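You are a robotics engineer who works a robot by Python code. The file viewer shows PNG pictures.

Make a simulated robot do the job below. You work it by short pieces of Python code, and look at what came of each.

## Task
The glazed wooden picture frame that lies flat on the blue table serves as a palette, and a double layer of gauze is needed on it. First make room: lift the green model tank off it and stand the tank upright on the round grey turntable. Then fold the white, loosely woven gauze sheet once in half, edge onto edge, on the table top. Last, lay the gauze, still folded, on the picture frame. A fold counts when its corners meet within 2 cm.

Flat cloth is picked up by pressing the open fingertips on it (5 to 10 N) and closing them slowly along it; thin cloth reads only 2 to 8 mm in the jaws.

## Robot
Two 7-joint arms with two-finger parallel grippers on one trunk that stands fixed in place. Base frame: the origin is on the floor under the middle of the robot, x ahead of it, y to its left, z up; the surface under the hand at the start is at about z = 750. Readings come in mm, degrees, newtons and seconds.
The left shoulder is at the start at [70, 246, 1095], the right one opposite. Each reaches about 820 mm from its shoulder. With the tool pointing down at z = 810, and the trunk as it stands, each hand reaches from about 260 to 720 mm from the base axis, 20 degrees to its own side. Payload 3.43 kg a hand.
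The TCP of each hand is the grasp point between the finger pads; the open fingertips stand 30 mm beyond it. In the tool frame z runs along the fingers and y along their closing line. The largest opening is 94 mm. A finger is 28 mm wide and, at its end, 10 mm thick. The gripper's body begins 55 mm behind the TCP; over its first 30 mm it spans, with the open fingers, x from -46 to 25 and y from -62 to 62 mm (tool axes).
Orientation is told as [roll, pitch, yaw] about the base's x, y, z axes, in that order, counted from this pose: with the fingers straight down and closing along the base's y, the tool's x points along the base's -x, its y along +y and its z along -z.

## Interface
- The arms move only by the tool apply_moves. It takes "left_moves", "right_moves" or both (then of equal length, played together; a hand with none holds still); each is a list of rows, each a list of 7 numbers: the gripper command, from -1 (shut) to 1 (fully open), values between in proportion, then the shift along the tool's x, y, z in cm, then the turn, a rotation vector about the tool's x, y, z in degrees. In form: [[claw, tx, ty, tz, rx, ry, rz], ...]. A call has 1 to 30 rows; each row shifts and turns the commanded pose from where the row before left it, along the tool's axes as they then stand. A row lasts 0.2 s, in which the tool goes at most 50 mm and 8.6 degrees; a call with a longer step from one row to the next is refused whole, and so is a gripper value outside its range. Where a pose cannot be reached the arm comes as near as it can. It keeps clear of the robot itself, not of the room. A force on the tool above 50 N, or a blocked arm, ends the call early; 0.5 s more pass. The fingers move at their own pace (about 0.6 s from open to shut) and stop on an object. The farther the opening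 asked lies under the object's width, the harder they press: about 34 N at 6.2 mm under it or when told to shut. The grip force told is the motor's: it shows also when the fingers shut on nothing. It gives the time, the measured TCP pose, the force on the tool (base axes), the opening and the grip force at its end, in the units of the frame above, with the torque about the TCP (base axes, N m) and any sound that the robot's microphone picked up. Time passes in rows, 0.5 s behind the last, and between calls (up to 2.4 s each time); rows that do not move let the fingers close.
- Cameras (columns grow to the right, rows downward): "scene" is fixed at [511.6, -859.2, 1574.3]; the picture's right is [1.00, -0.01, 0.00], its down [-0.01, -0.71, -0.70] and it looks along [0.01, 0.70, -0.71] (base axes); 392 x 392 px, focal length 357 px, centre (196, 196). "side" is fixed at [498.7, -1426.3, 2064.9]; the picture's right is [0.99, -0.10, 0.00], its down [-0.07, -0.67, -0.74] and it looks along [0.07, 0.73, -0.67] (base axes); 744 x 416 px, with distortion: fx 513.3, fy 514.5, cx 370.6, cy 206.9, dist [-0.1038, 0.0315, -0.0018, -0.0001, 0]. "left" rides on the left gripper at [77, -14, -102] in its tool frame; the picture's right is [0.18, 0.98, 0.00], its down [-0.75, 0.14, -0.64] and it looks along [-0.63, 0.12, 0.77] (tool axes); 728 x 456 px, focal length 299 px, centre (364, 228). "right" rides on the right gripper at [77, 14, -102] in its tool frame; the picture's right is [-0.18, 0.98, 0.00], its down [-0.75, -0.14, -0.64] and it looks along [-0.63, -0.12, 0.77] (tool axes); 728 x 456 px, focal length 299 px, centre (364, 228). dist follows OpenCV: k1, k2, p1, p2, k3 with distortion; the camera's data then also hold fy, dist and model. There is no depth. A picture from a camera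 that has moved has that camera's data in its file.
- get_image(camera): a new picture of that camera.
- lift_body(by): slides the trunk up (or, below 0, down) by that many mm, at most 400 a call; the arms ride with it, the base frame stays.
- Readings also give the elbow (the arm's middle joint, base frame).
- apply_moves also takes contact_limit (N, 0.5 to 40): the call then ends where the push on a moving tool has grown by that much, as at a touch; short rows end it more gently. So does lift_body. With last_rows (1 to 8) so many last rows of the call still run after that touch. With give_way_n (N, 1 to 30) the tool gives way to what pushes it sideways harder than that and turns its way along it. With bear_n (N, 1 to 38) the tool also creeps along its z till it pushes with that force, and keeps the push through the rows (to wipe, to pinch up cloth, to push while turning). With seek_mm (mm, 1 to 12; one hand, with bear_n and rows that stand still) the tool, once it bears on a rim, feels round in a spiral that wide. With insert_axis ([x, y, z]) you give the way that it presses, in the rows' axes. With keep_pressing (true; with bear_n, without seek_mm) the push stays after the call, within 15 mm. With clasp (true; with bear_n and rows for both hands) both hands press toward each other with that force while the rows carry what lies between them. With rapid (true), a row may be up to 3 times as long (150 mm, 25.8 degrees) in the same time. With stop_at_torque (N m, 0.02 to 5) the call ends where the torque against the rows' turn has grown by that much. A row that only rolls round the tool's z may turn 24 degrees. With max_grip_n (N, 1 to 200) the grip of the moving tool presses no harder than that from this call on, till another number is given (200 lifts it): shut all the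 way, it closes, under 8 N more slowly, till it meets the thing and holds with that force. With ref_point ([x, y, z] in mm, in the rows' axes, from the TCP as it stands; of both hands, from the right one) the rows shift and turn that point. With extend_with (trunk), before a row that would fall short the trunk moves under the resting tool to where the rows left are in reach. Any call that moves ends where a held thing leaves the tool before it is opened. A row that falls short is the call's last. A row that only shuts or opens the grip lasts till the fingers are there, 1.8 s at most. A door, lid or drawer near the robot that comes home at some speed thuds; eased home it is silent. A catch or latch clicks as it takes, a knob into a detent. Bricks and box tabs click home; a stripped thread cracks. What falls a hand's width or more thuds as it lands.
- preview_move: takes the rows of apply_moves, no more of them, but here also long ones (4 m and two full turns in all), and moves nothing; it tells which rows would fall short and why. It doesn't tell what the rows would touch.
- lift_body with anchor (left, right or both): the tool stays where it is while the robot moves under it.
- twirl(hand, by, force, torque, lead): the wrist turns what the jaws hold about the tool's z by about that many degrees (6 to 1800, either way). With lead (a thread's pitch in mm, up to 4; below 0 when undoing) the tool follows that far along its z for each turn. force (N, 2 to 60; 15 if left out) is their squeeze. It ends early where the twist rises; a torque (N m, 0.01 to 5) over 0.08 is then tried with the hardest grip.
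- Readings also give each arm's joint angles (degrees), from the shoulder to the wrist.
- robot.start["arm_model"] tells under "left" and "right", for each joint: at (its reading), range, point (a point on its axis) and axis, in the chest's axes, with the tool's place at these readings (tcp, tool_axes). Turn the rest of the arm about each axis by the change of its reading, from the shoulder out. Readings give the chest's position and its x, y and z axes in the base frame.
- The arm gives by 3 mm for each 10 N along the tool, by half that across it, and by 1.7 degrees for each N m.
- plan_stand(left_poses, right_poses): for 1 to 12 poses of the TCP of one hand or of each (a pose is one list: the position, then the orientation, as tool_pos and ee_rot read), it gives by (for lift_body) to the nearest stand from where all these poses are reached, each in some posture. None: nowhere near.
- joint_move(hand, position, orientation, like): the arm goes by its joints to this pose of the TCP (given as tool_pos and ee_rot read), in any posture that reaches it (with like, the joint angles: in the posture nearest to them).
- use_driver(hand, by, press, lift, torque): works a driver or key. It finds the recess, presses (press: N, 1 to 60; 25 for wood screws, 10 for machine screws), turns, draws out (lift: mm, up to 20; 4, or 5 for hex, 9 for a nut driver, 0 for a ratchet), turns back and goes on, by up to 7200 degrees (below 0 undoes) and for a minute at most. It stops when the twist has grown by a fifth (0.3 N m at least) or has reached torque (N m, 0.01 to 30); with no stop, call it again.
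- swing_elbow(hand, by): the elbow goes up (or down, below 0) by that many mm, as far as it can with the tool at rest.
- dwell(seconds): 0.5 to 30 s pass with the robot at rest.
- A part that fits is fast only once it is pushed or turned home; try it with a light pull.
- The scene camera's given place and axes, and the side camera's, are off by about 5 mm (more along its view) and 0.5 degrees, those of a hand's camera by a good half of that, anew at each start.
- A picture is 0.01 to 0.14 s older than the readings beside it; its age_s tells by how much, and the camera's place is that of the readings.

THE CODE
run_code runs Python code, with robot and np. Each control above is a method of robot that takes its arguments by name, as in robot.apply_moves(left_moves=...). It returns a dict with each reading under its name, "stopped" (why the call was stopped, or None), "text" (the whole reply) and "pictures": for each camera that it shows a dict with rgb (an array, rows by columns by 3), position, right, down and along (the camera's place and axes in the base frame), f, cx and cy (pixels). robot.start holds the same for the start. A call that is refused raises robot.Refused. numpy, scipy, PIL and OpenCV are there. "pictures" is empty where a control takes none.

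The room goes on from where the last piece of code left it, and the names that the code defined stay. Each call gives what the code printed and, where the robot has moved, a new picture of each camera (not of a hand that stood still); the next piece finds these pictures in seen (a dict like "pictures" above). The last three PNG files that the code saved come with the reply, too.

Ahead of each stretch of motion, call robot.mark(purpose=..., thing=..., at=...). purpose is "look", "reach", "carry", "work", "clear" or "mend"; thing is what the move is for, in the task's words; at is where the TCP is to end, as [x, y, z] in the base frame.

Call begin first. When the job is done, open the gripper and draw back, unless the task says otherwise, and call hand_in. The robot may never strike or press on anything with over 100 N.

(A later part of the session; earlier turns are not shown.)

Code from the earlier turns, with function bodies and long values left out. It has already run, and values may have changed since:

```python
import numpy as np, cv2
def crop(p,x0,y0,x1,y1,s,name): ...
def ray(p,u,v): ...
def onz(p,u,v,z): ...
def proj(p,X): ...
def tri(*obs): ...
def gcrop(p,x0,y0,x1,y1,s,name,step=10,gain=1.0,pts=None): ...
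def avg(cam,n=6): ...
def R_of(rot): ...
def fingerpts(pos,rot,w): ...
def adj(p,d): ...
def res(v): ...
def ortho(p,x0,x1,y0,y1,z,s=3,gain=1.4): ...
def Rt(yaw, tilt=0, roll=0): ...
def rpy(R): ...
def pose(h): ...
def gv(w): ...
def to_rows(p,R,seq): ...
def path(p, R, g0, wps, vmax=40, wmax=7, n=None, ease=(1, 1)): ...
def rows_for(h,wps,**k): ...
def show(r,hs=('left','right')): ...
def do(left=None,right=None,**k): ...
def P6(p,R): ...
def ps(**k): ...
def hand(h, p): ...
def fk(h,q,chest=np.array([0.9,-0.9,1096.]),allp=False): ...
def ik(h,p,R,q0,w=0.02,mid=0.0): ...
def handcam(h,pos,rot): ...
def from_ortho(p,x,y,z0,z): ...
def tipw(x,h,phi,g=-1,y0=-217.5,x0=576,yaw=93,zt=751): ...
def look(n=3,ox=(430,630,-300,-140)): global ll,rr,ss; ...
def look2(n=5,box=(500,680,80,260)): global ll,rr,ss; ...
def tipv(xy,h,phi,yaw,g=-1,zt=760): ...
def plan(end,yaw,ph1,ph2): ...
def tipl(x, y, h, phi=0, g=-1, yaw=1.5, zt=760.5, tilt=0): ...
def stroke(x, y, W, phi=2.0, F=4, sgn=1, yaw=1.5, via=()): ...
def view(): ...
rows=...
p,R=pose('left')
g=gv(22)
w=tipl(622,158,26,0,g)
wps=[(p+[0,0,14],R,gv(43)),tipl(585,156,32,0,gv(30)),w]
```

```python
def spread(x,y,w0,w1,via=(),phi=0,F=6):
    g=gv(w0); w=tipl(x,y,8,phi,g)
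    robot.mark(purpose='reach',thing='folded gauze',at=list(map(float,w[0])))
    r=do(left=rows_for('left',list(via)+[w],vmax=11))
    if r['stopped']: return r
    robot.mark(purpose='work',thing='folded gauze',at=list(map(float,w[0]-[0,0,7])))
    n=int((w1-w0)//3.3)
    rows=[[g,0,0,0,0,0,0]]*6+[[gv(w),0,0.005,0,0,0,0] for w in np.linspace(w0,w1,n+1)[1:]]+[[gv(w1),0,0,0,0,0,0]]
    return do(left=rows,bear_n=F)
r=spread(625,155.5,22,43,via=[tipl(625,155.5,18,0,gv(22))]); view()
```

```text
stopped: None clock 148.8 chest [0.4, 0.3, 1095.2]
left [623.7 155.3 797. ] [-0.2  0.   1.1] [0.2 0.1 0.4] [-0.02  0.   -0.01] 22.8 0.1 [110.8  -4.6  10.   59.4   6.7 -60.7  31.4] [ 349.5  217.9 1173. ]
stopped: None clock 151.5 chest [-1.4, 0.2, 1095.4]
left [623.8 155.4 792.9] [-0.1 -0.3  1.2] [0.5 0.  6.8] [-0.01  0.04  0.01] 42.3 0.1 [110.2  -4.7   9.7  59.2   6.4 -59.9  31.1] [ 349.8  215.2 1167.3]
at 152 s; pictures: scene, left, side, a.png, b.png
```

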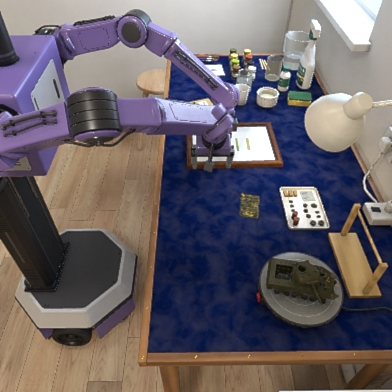

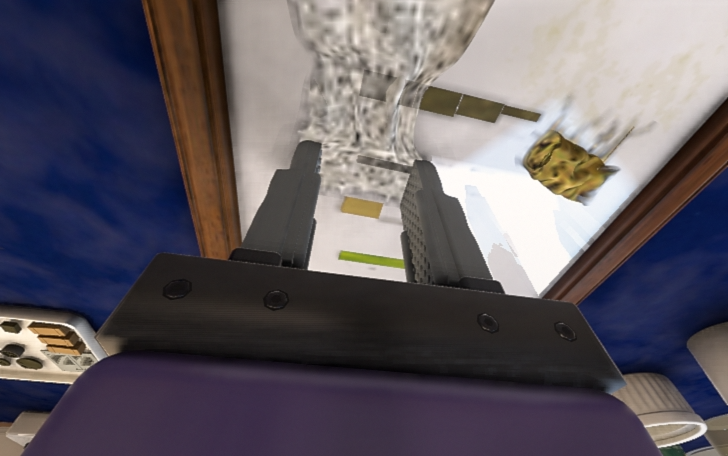

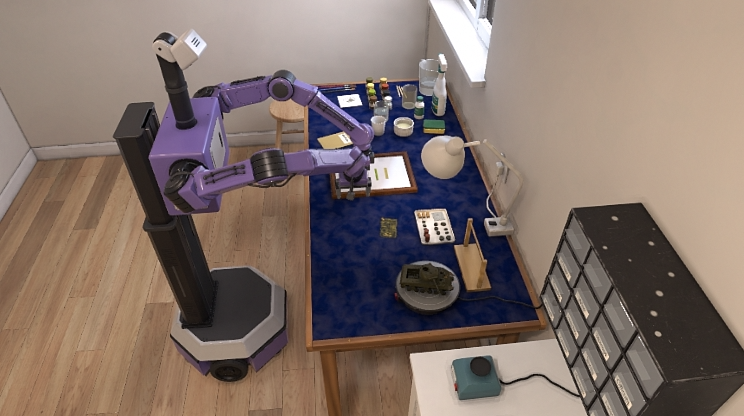

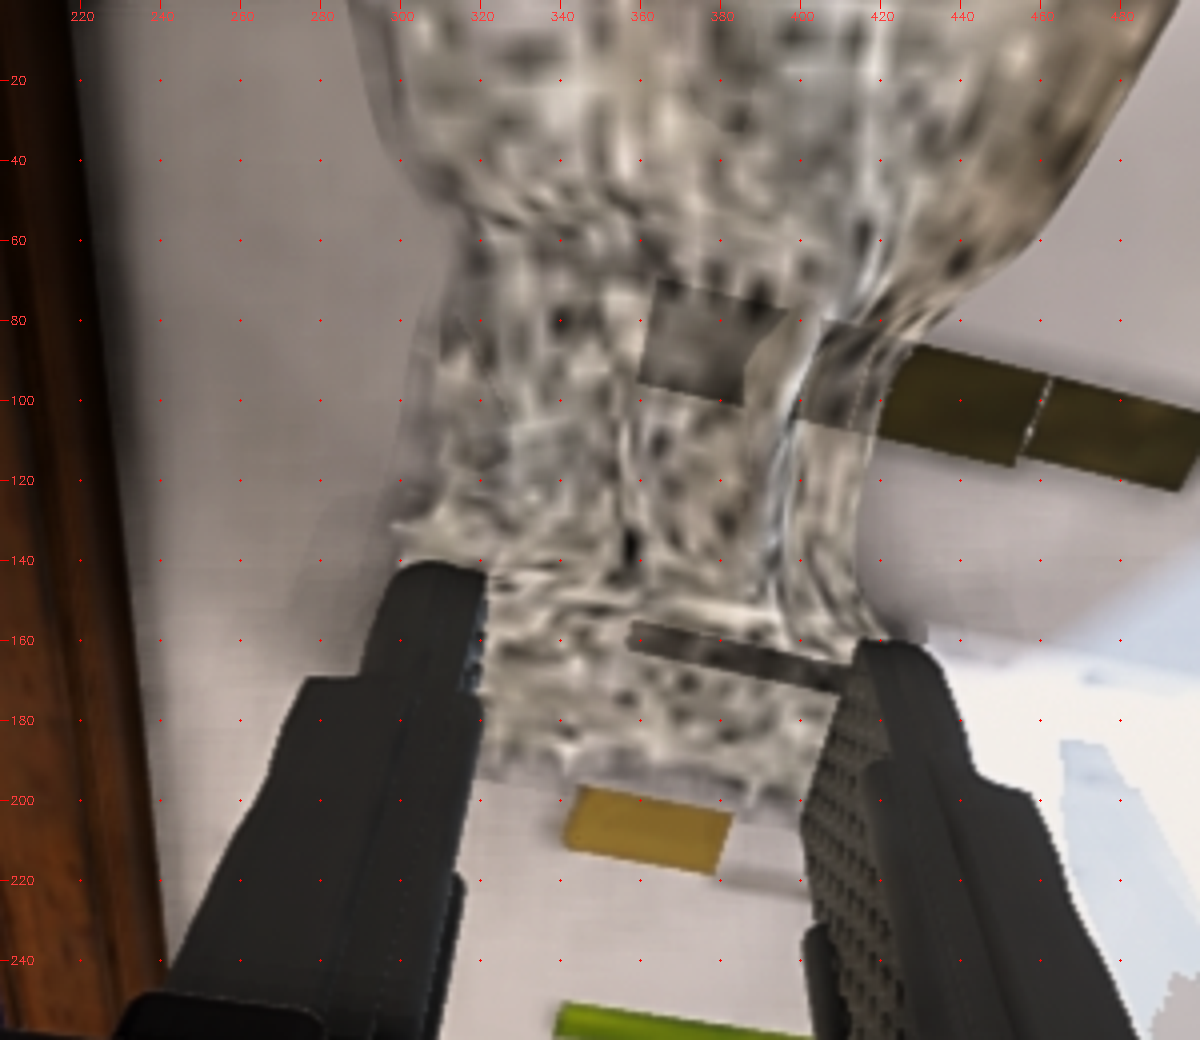

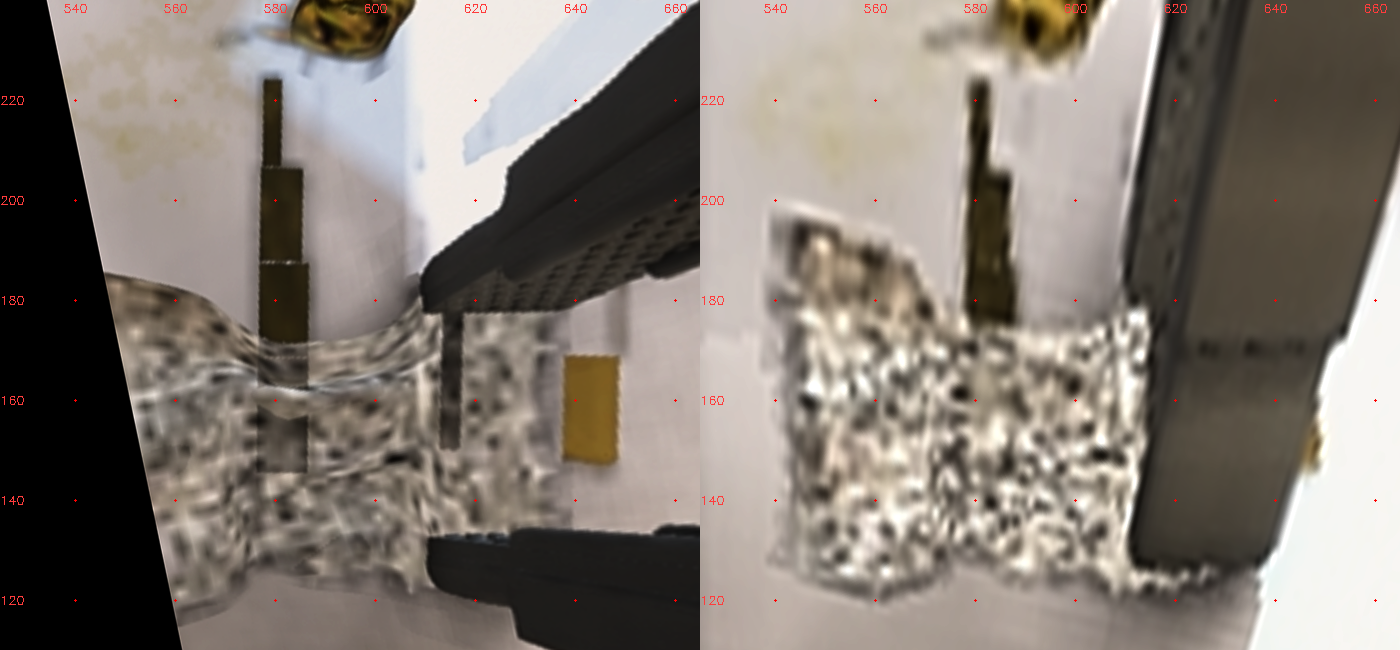

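```python
p,R=pose('left')
r=spread(591,152.5,24,45,via=[(p+[0,0,12],R,gv(43)),tipl(600,153,22,-0.3,gv(26)),tipl(591,152.5,15,-0.3,gv(24))],phi=-0.3); view()
```

```text
stopped: None clock 153.8 chest [0.1, 0.3, 1094.1]
left [591.8 152.7 794. ] [-0.5  0.2  1.7] [-0.1  0.  -0.3] [ 0.   -0.04  0.02] 24.3 0.0 [116.9  -4.7   9.8  72.    5.4 -52.9  30.4] [ 338.8  217.6 1199.3]
stopped: None clock 156.6 chest [0.6, -0.8, 1094.6]
left [591.2 152.4 791.9] [-0.1 -0.1  1.8] [-0.5 -2.8  6.4] [0.09 0.04 0.02] 44.1 0.2 [116.4  -5.    9.6  71.6   5.2 -52.5  30.6] [ 341.4  216.  1198.7]
at 157 s; pictures: scene, left, side, a.png, b.png
```

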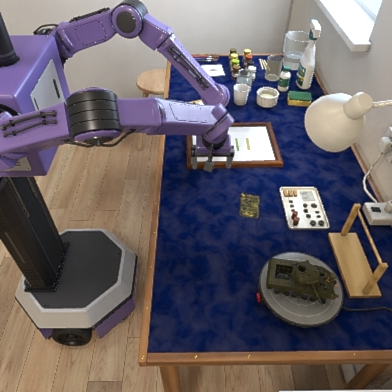

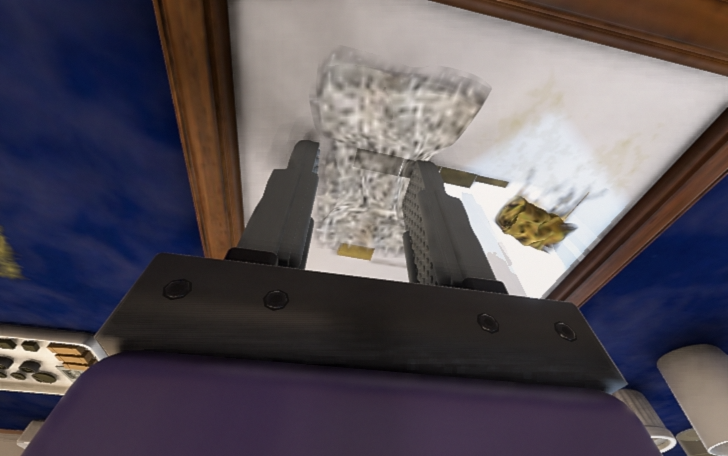

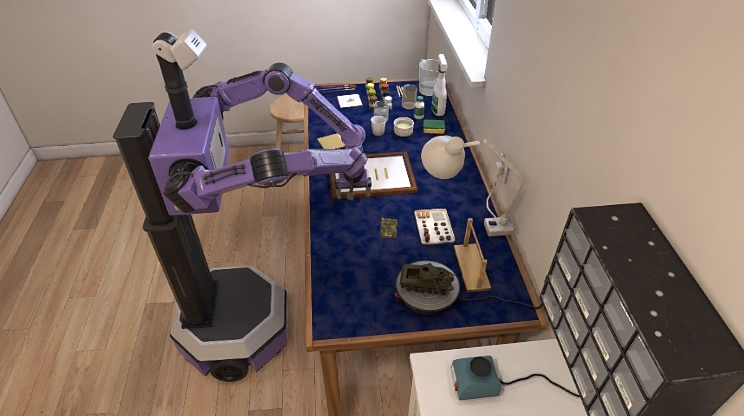

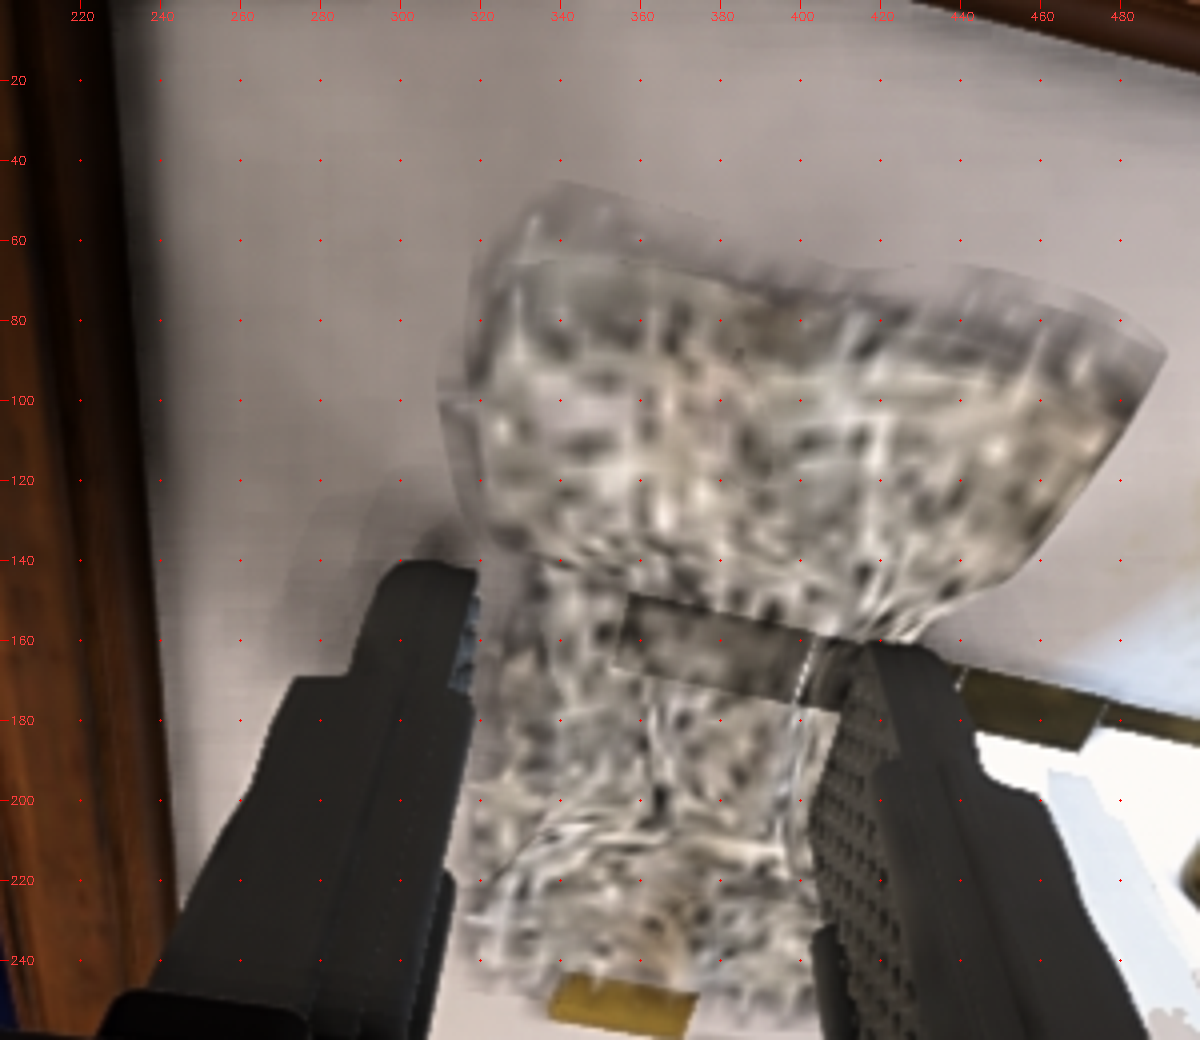

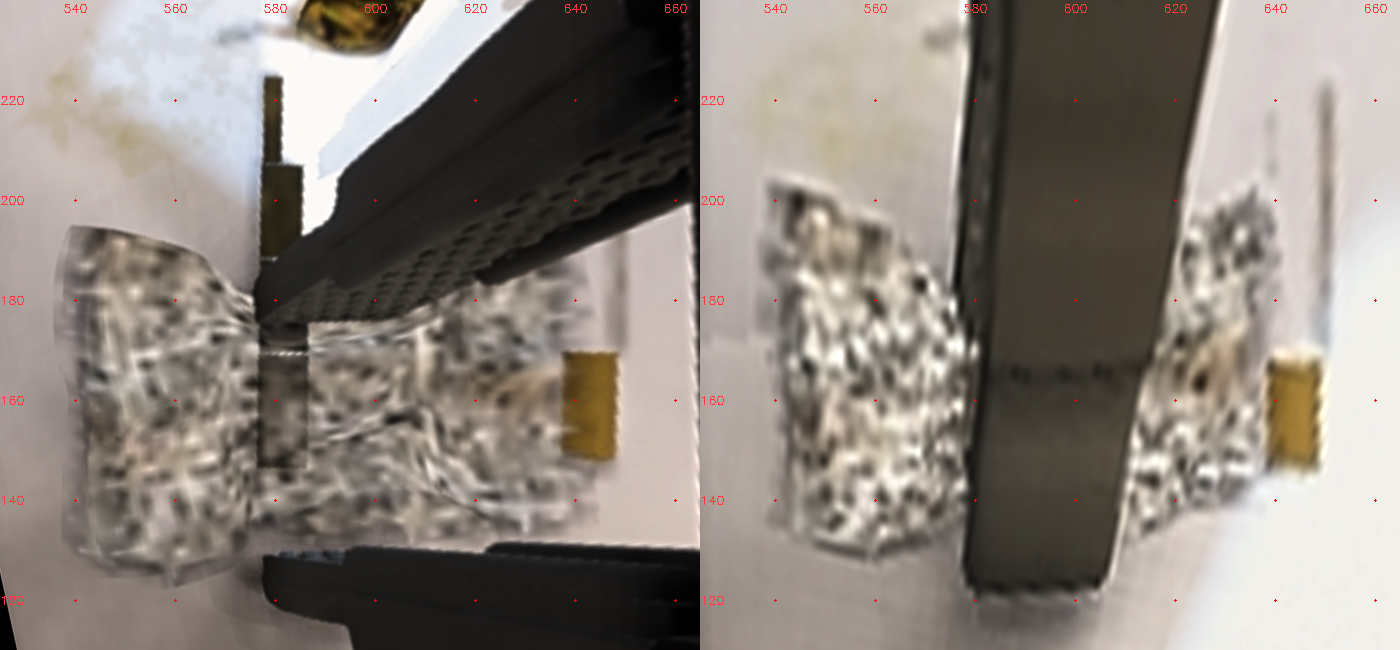

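```python
p,R=pose('left')
r=spread(594,161,25,46,via=[(p+[0,0,10],R,gv(43)),tipl(593,159,17,0.7,gv(27)),tipl(594,161,13,0.7,gv(25))],phi=0.7,F=7); view()
```

```text
stopped: None clock 158.0 chest [-0.9, 0.6, 1095.0]
left [594.7 162.7 796.8] [0.4 0.4 1.2] [-0.9 -0.9  0.2] [ 0.   -0.04 -0.01] 25.4 0.0 [116.5  -4.3   9.2  70.9   5.2 -54.3  29.9] [ 338.1  220.5 1196.9]
stopped: None clock 160.7 chest [-0.5, -0.8, 1095.4]
left [594.3 162.3 792.2] [0.2 0.  1.4] [0.2 2.4 5.7] [-0.08  0.    0.03] 45.3 0.1 [116.1  -4.2   9.   71.    5.  -53.1  29.6] [ 342.6  221.4 1193.4]
at 161 s; pictures: scene, left, side, a.png, b.png
```

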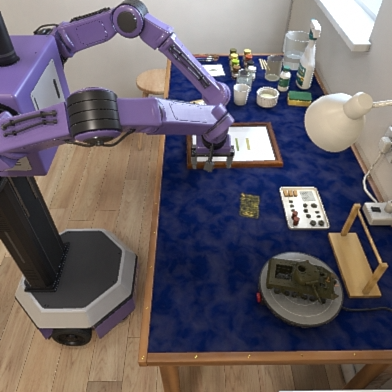

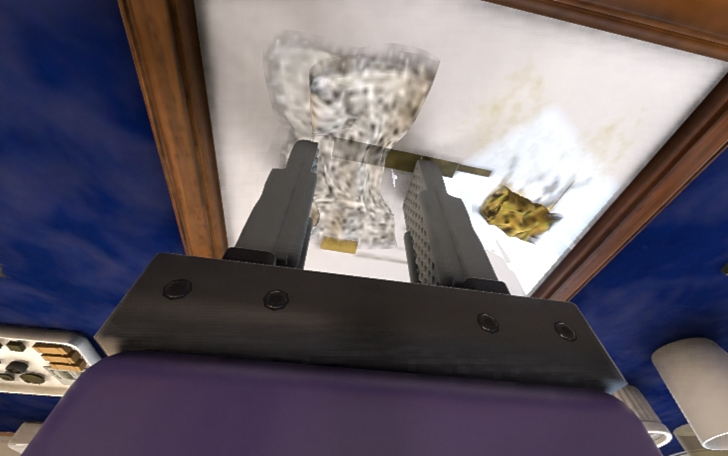

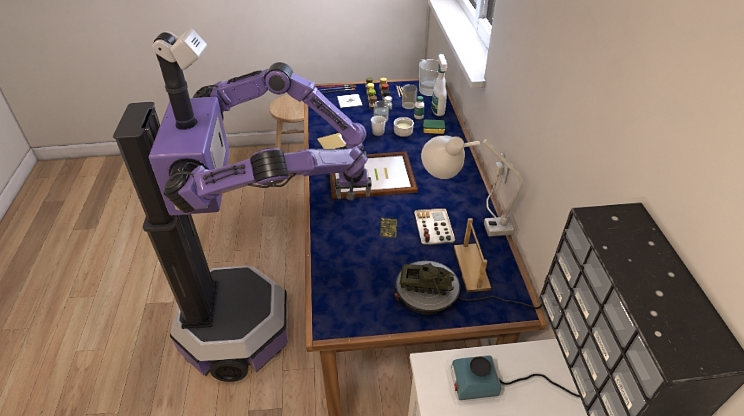

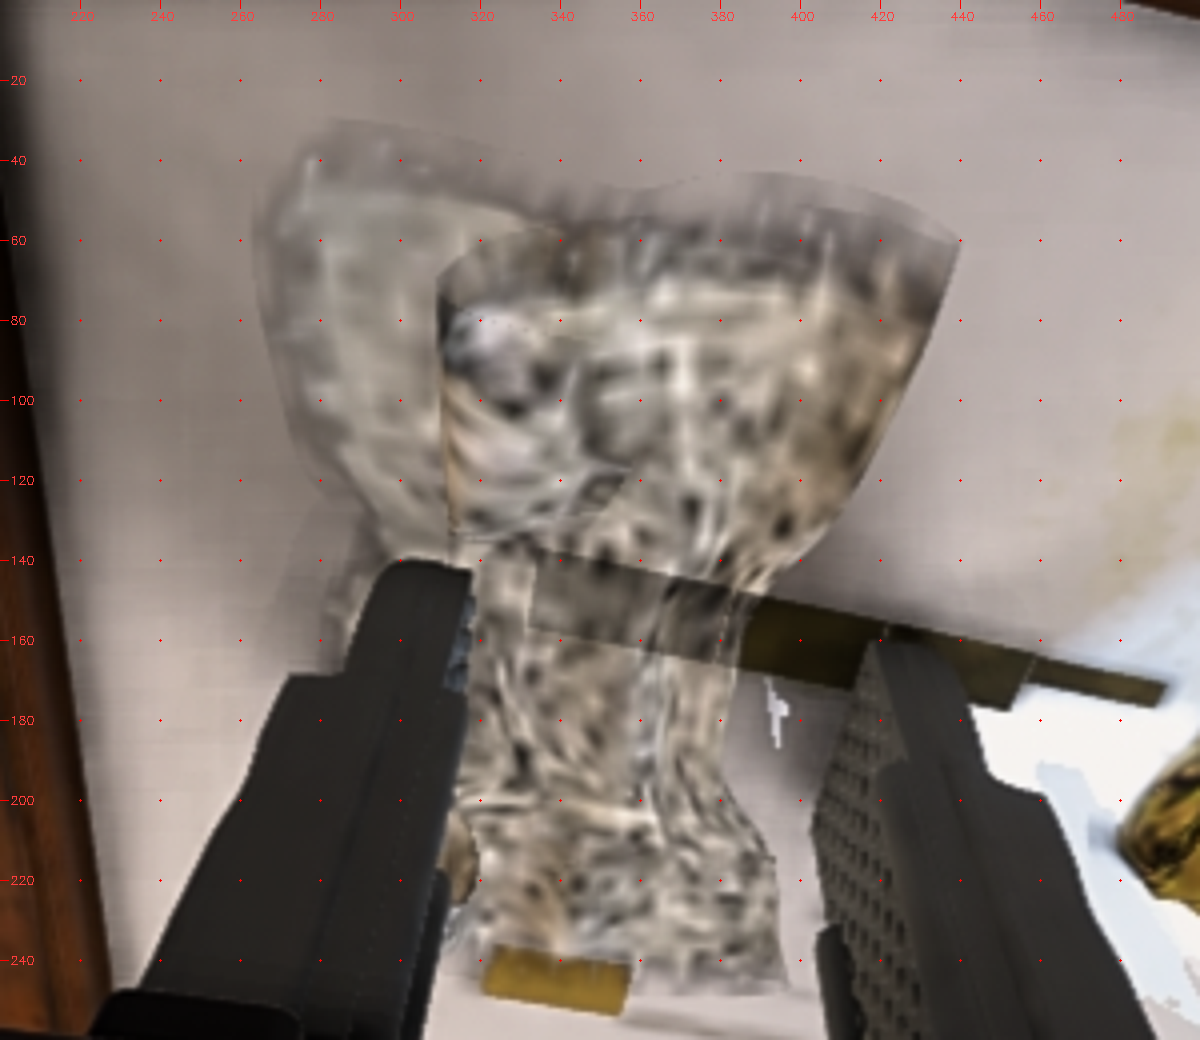

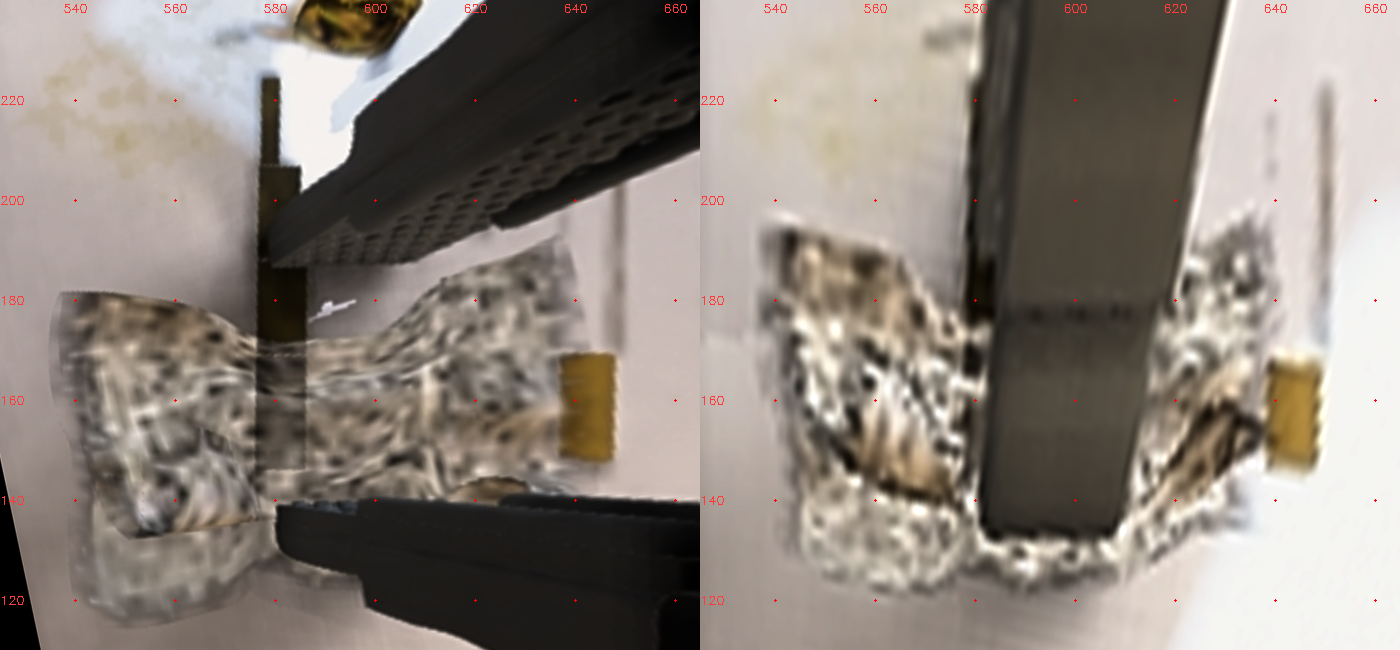

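```python
p,R=pose('left')
w=tipl(592,160,36,0,gv(46))
robot.mark(purpose='mend',thing='folded gauze',at=list(map(float,w[0])))
r=do(left=rows_for('left',[(p+[0,-1,16],R,gv(46)),w],vmax=11)); view()
gcrop(rr,300,180,440,260,8,'c.png',step=10,gain=0.7)
```

```text
stopped: None clock 162.3 chest [-0.3, -0.6, 1095.3]
left [591.2 159.6 822.1] [0.4 0.2 1.4] [-0.3  0.1  0. ] [-0.01  0.    0.01] 45.4 0.1 [120.7  -4.2   9.6  73.7   6.  -55.6  30.7] [ 332.7  219.6 1217. ]
at 162 s; pictures: scene, left, side, a.png, b.png, c.png
```

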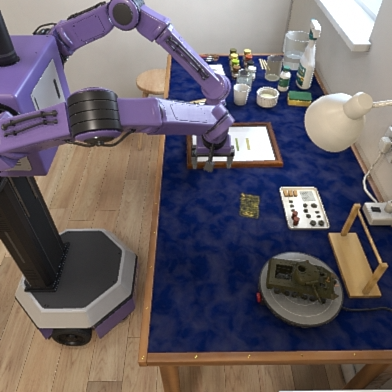

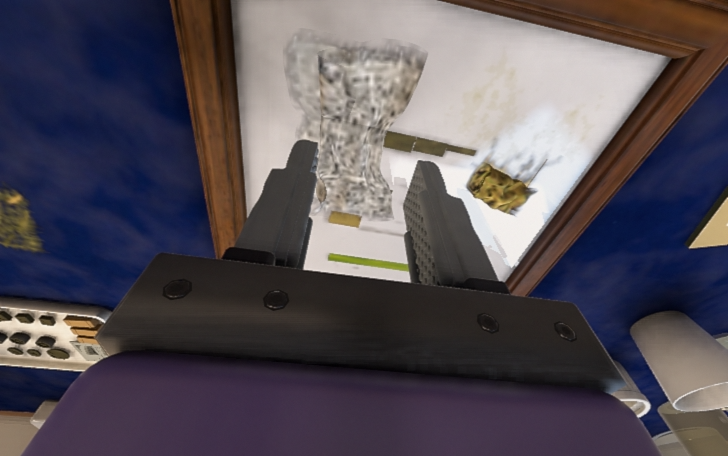

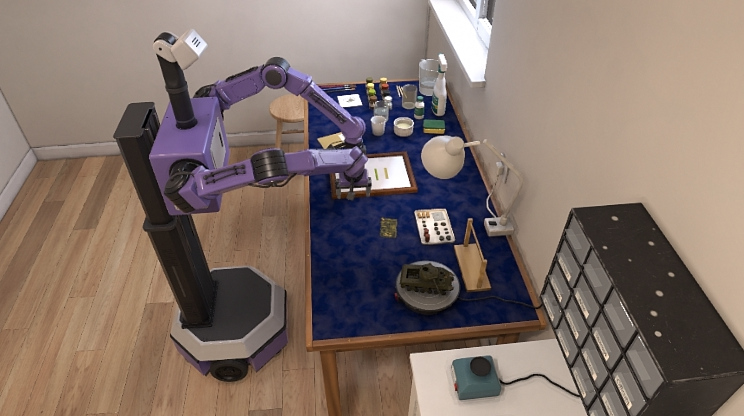

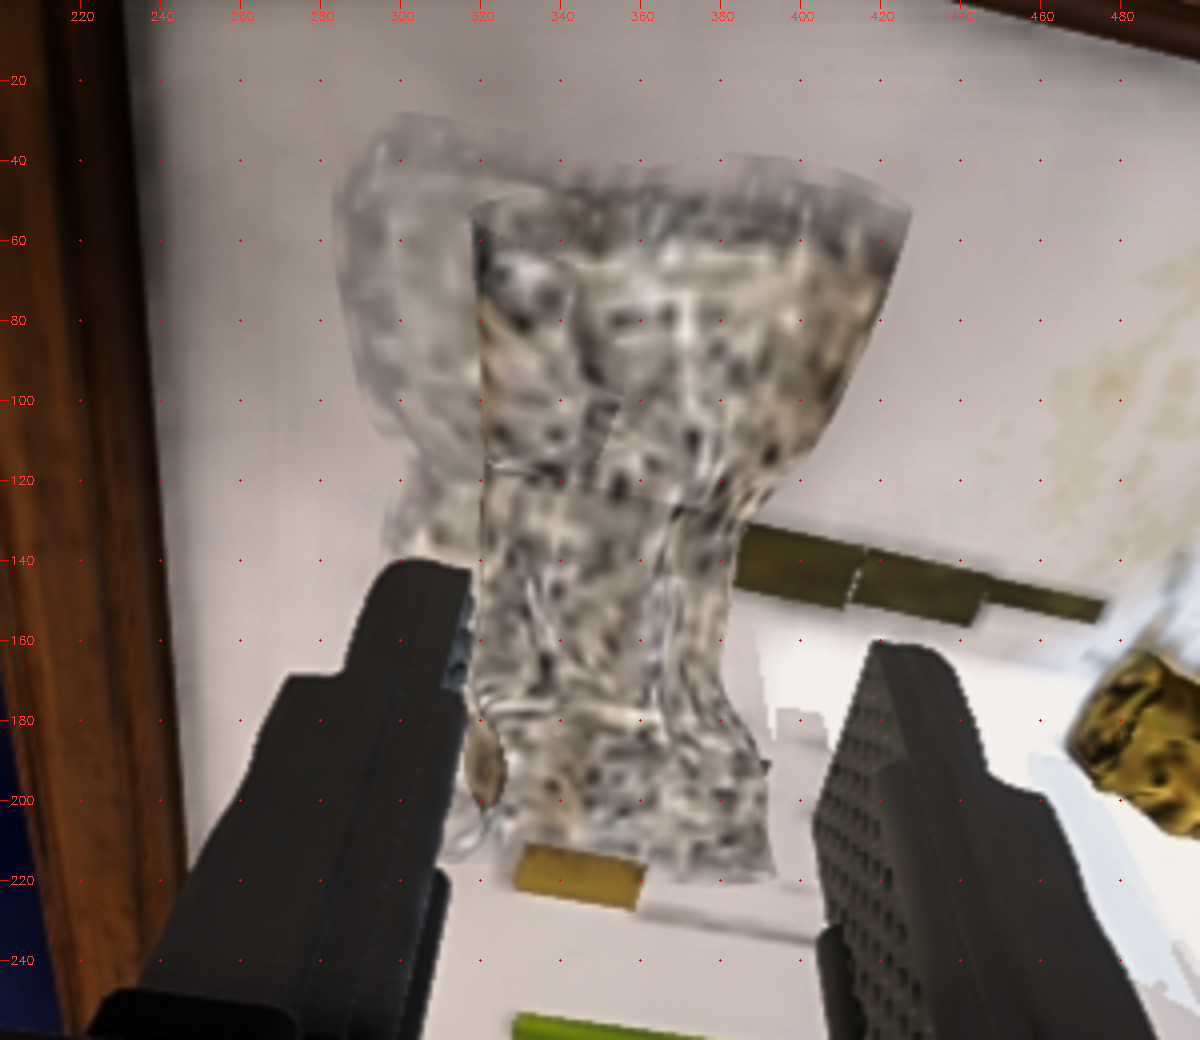

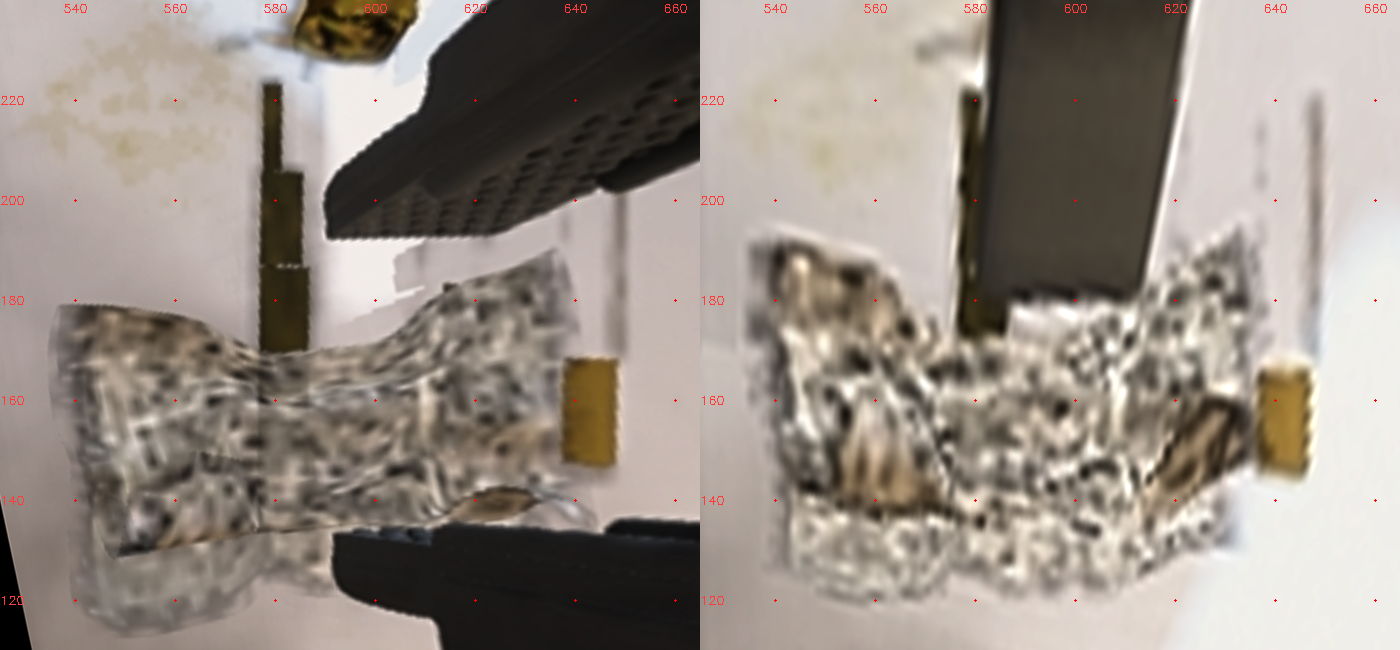

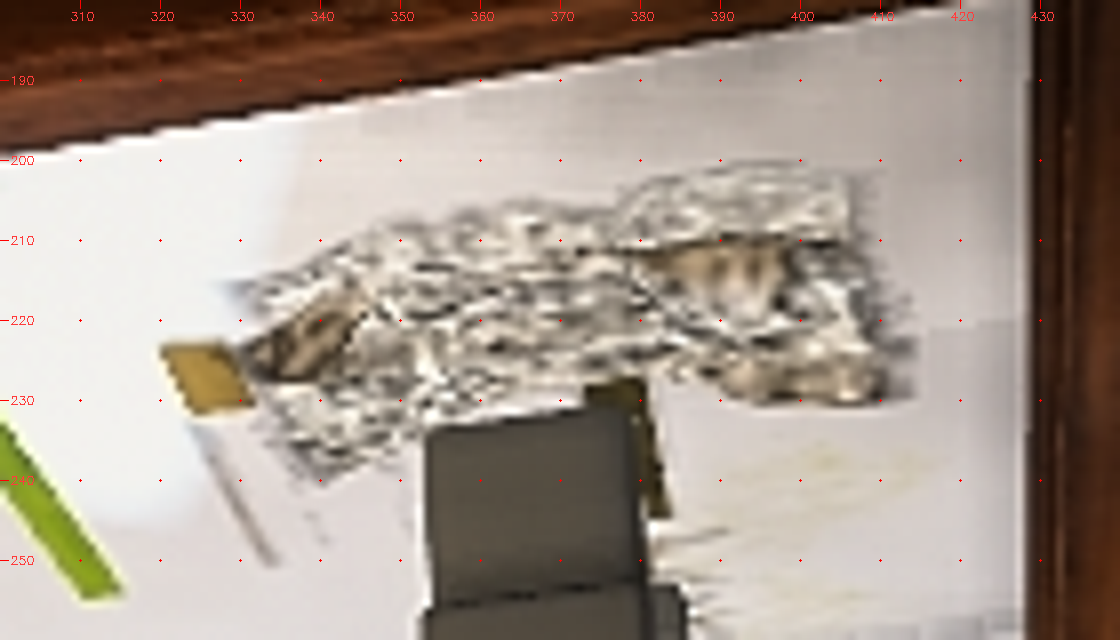

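```python
def stroke2(x,y,W,phi,sgn,via=(),F=5):
    w=tipl(x,y,7.5,sgn*phi,-1)
    robot.mark(purpose='mend',thing='folded gauze',at=list(map(float,w[0]+w[1][:,1]*sgn*W/2-[0,0,6])))
    r=do(left=rows_for('left',list(via)+[tipl(x,y,22,sgn*phi,-1),w],vmax=11))
    if r['stopped']: return r
    n=int(round(W/4))
    rows=[[-1,0,0,0,0,0,0]]*5+[[gv(4*i),0,0.2*sgn,0,0,0,0] for i in range(1,n+1)]+[[gv(4*n),0,0,0,0,0,0]]
    return do(left=rows,bear_n=F)
r=stroke2(556,164,40,1.7,-1,via=[tipl(572,163,34,-1,gv(8)),tipl(557,164,30,-1.7,-1)]); view()
gcrop(rr,300,180,440,260,8,'c.png',step=10,gain=0.7)
```

```text
stopped: None clock 164.4 chest [-0.3, -0.5, 1095.3]
left [556.7 165.2 798.7] [-1.6  0.2  1.4] [0.  0.4 0.6] [-0.02  0.02  0.  ] 0.3 26.7 [122.9  -2.5   9.6  83.9   3.9 -45.8  26.8] [ 327.9  229.8 1227.7]
stopped: None clock 168.0 chest [-0.8, -0.7, 1095.3]
left [557.8 146.1 793.7] [-1.4 -0.1  1.6] [0.3 1.4 5.1] [0.16 0.02 0.02] 37.9 1.1 [121.7  -5.2  10.2  82.6   4.5 -45.3  28.9] [ 328.7  216.6 1224.2]
at 168 s; pictures: scene, left, side, a.png, b.png, c.png
```

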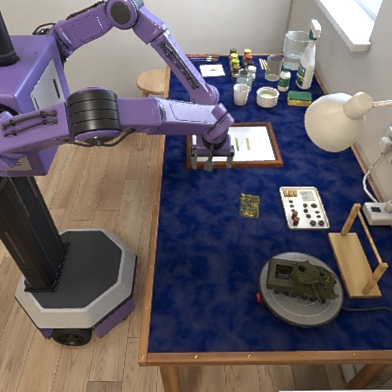

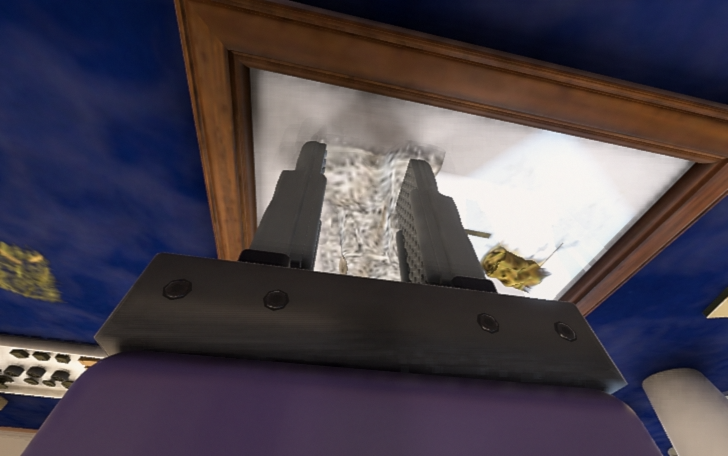

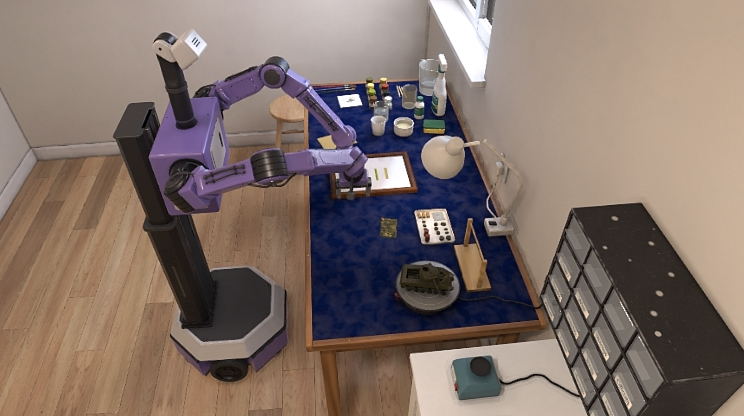

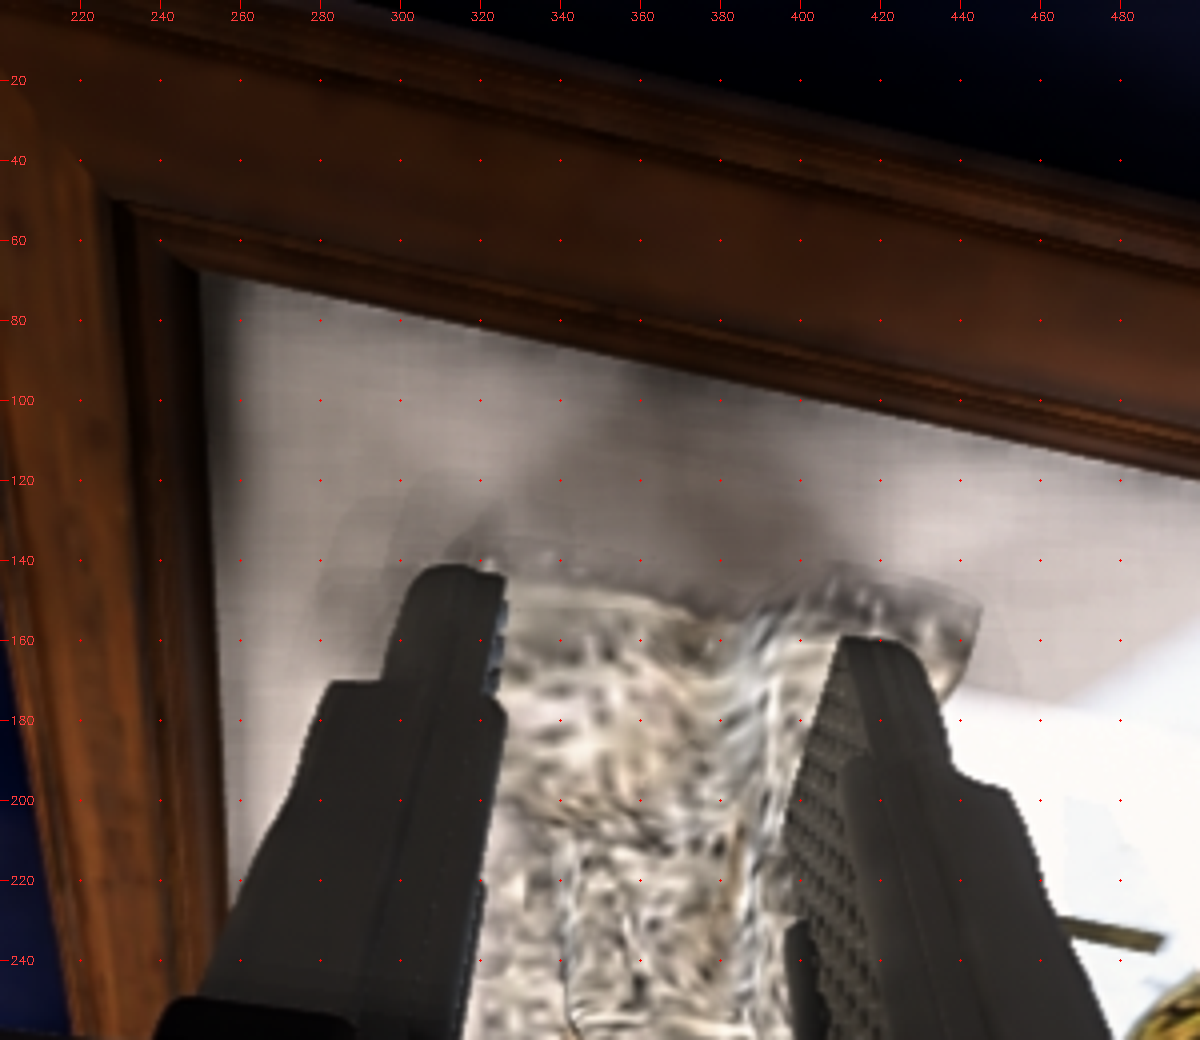

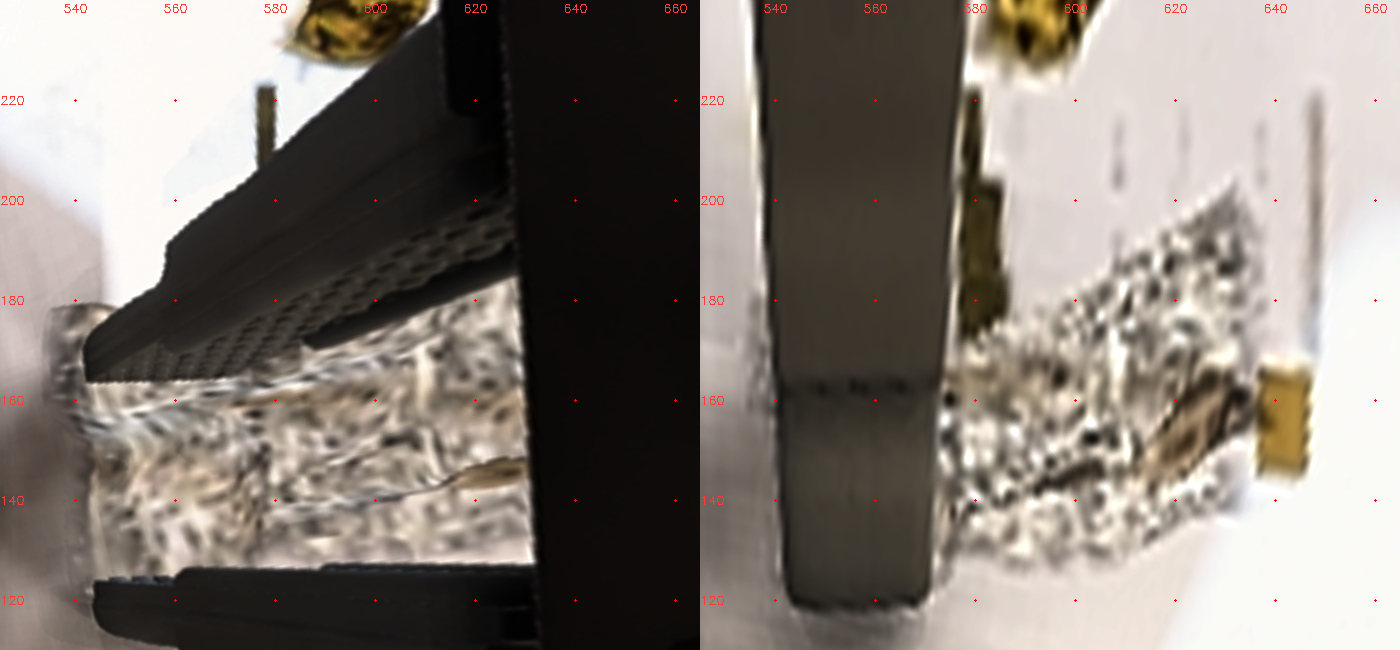

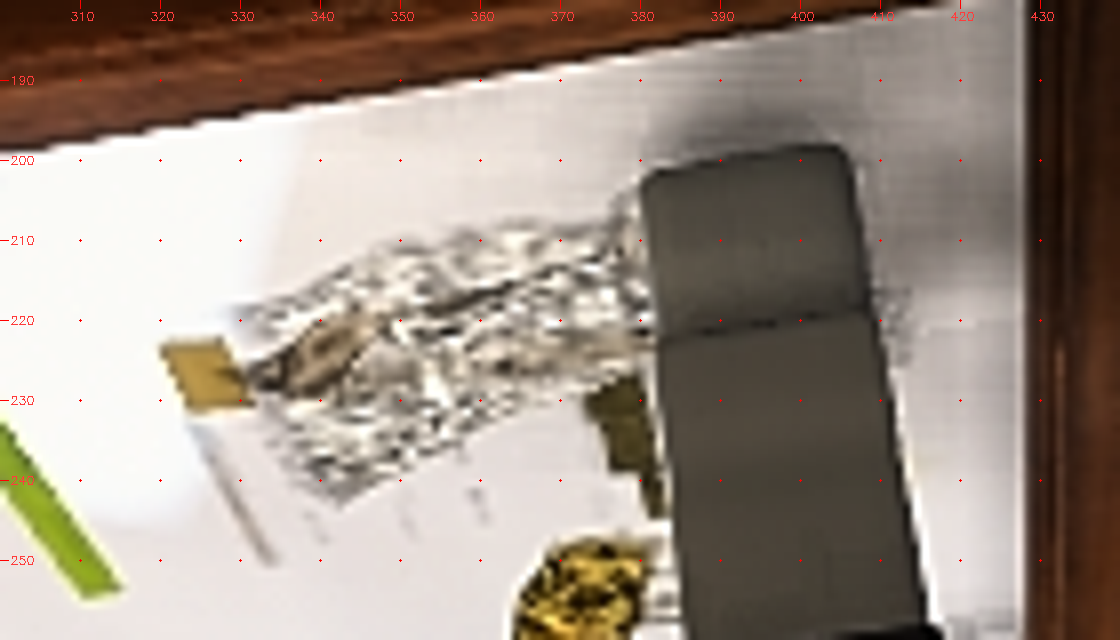

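```python
p,R=pose('left')
r=stroke2(619,170,36,1.7,-1,via=[(p+[0,-1,16],R,gv(40)),tipl(570,150,33,-1.7,gv(40)),tipl(606,167,35,-1.7,gv(6)),tipl(619,170,29,-1.7,-1)]); view()
gcrop(rr,300,180,440,260,8,'c.png',step=10,gain=0.7)
```

```text
stopped: None clock 171.4 chest [-0.2, -0.6, 1095.3]
left [619.7 170.6 795. ] [-2.1  0.2  1.6] [-0.7 -0.9  0. ] [-0.02 -0.02 -0.01] 0.0 26.2 [112.   -1.9   9.8  62.5   7.5 -58.6  28. ] [ 349.   232.7 1176.9]
stopped: None clock 174.7 chest [0.5, 1.0, 1095.3]
left [620.3 152.7 794.1] [-1.6 -0.2  1.6] [0.9 1.4 4. ] [0.19 0.05 0.06] 35.8 0.4 [111.3  -4.3   9.9  61.3   7.7 -58.4  29.8] [ 347.8  219.5 1170.1]
at 175 s; pictures: scene, left, side, a.png, b.png, c.png
```

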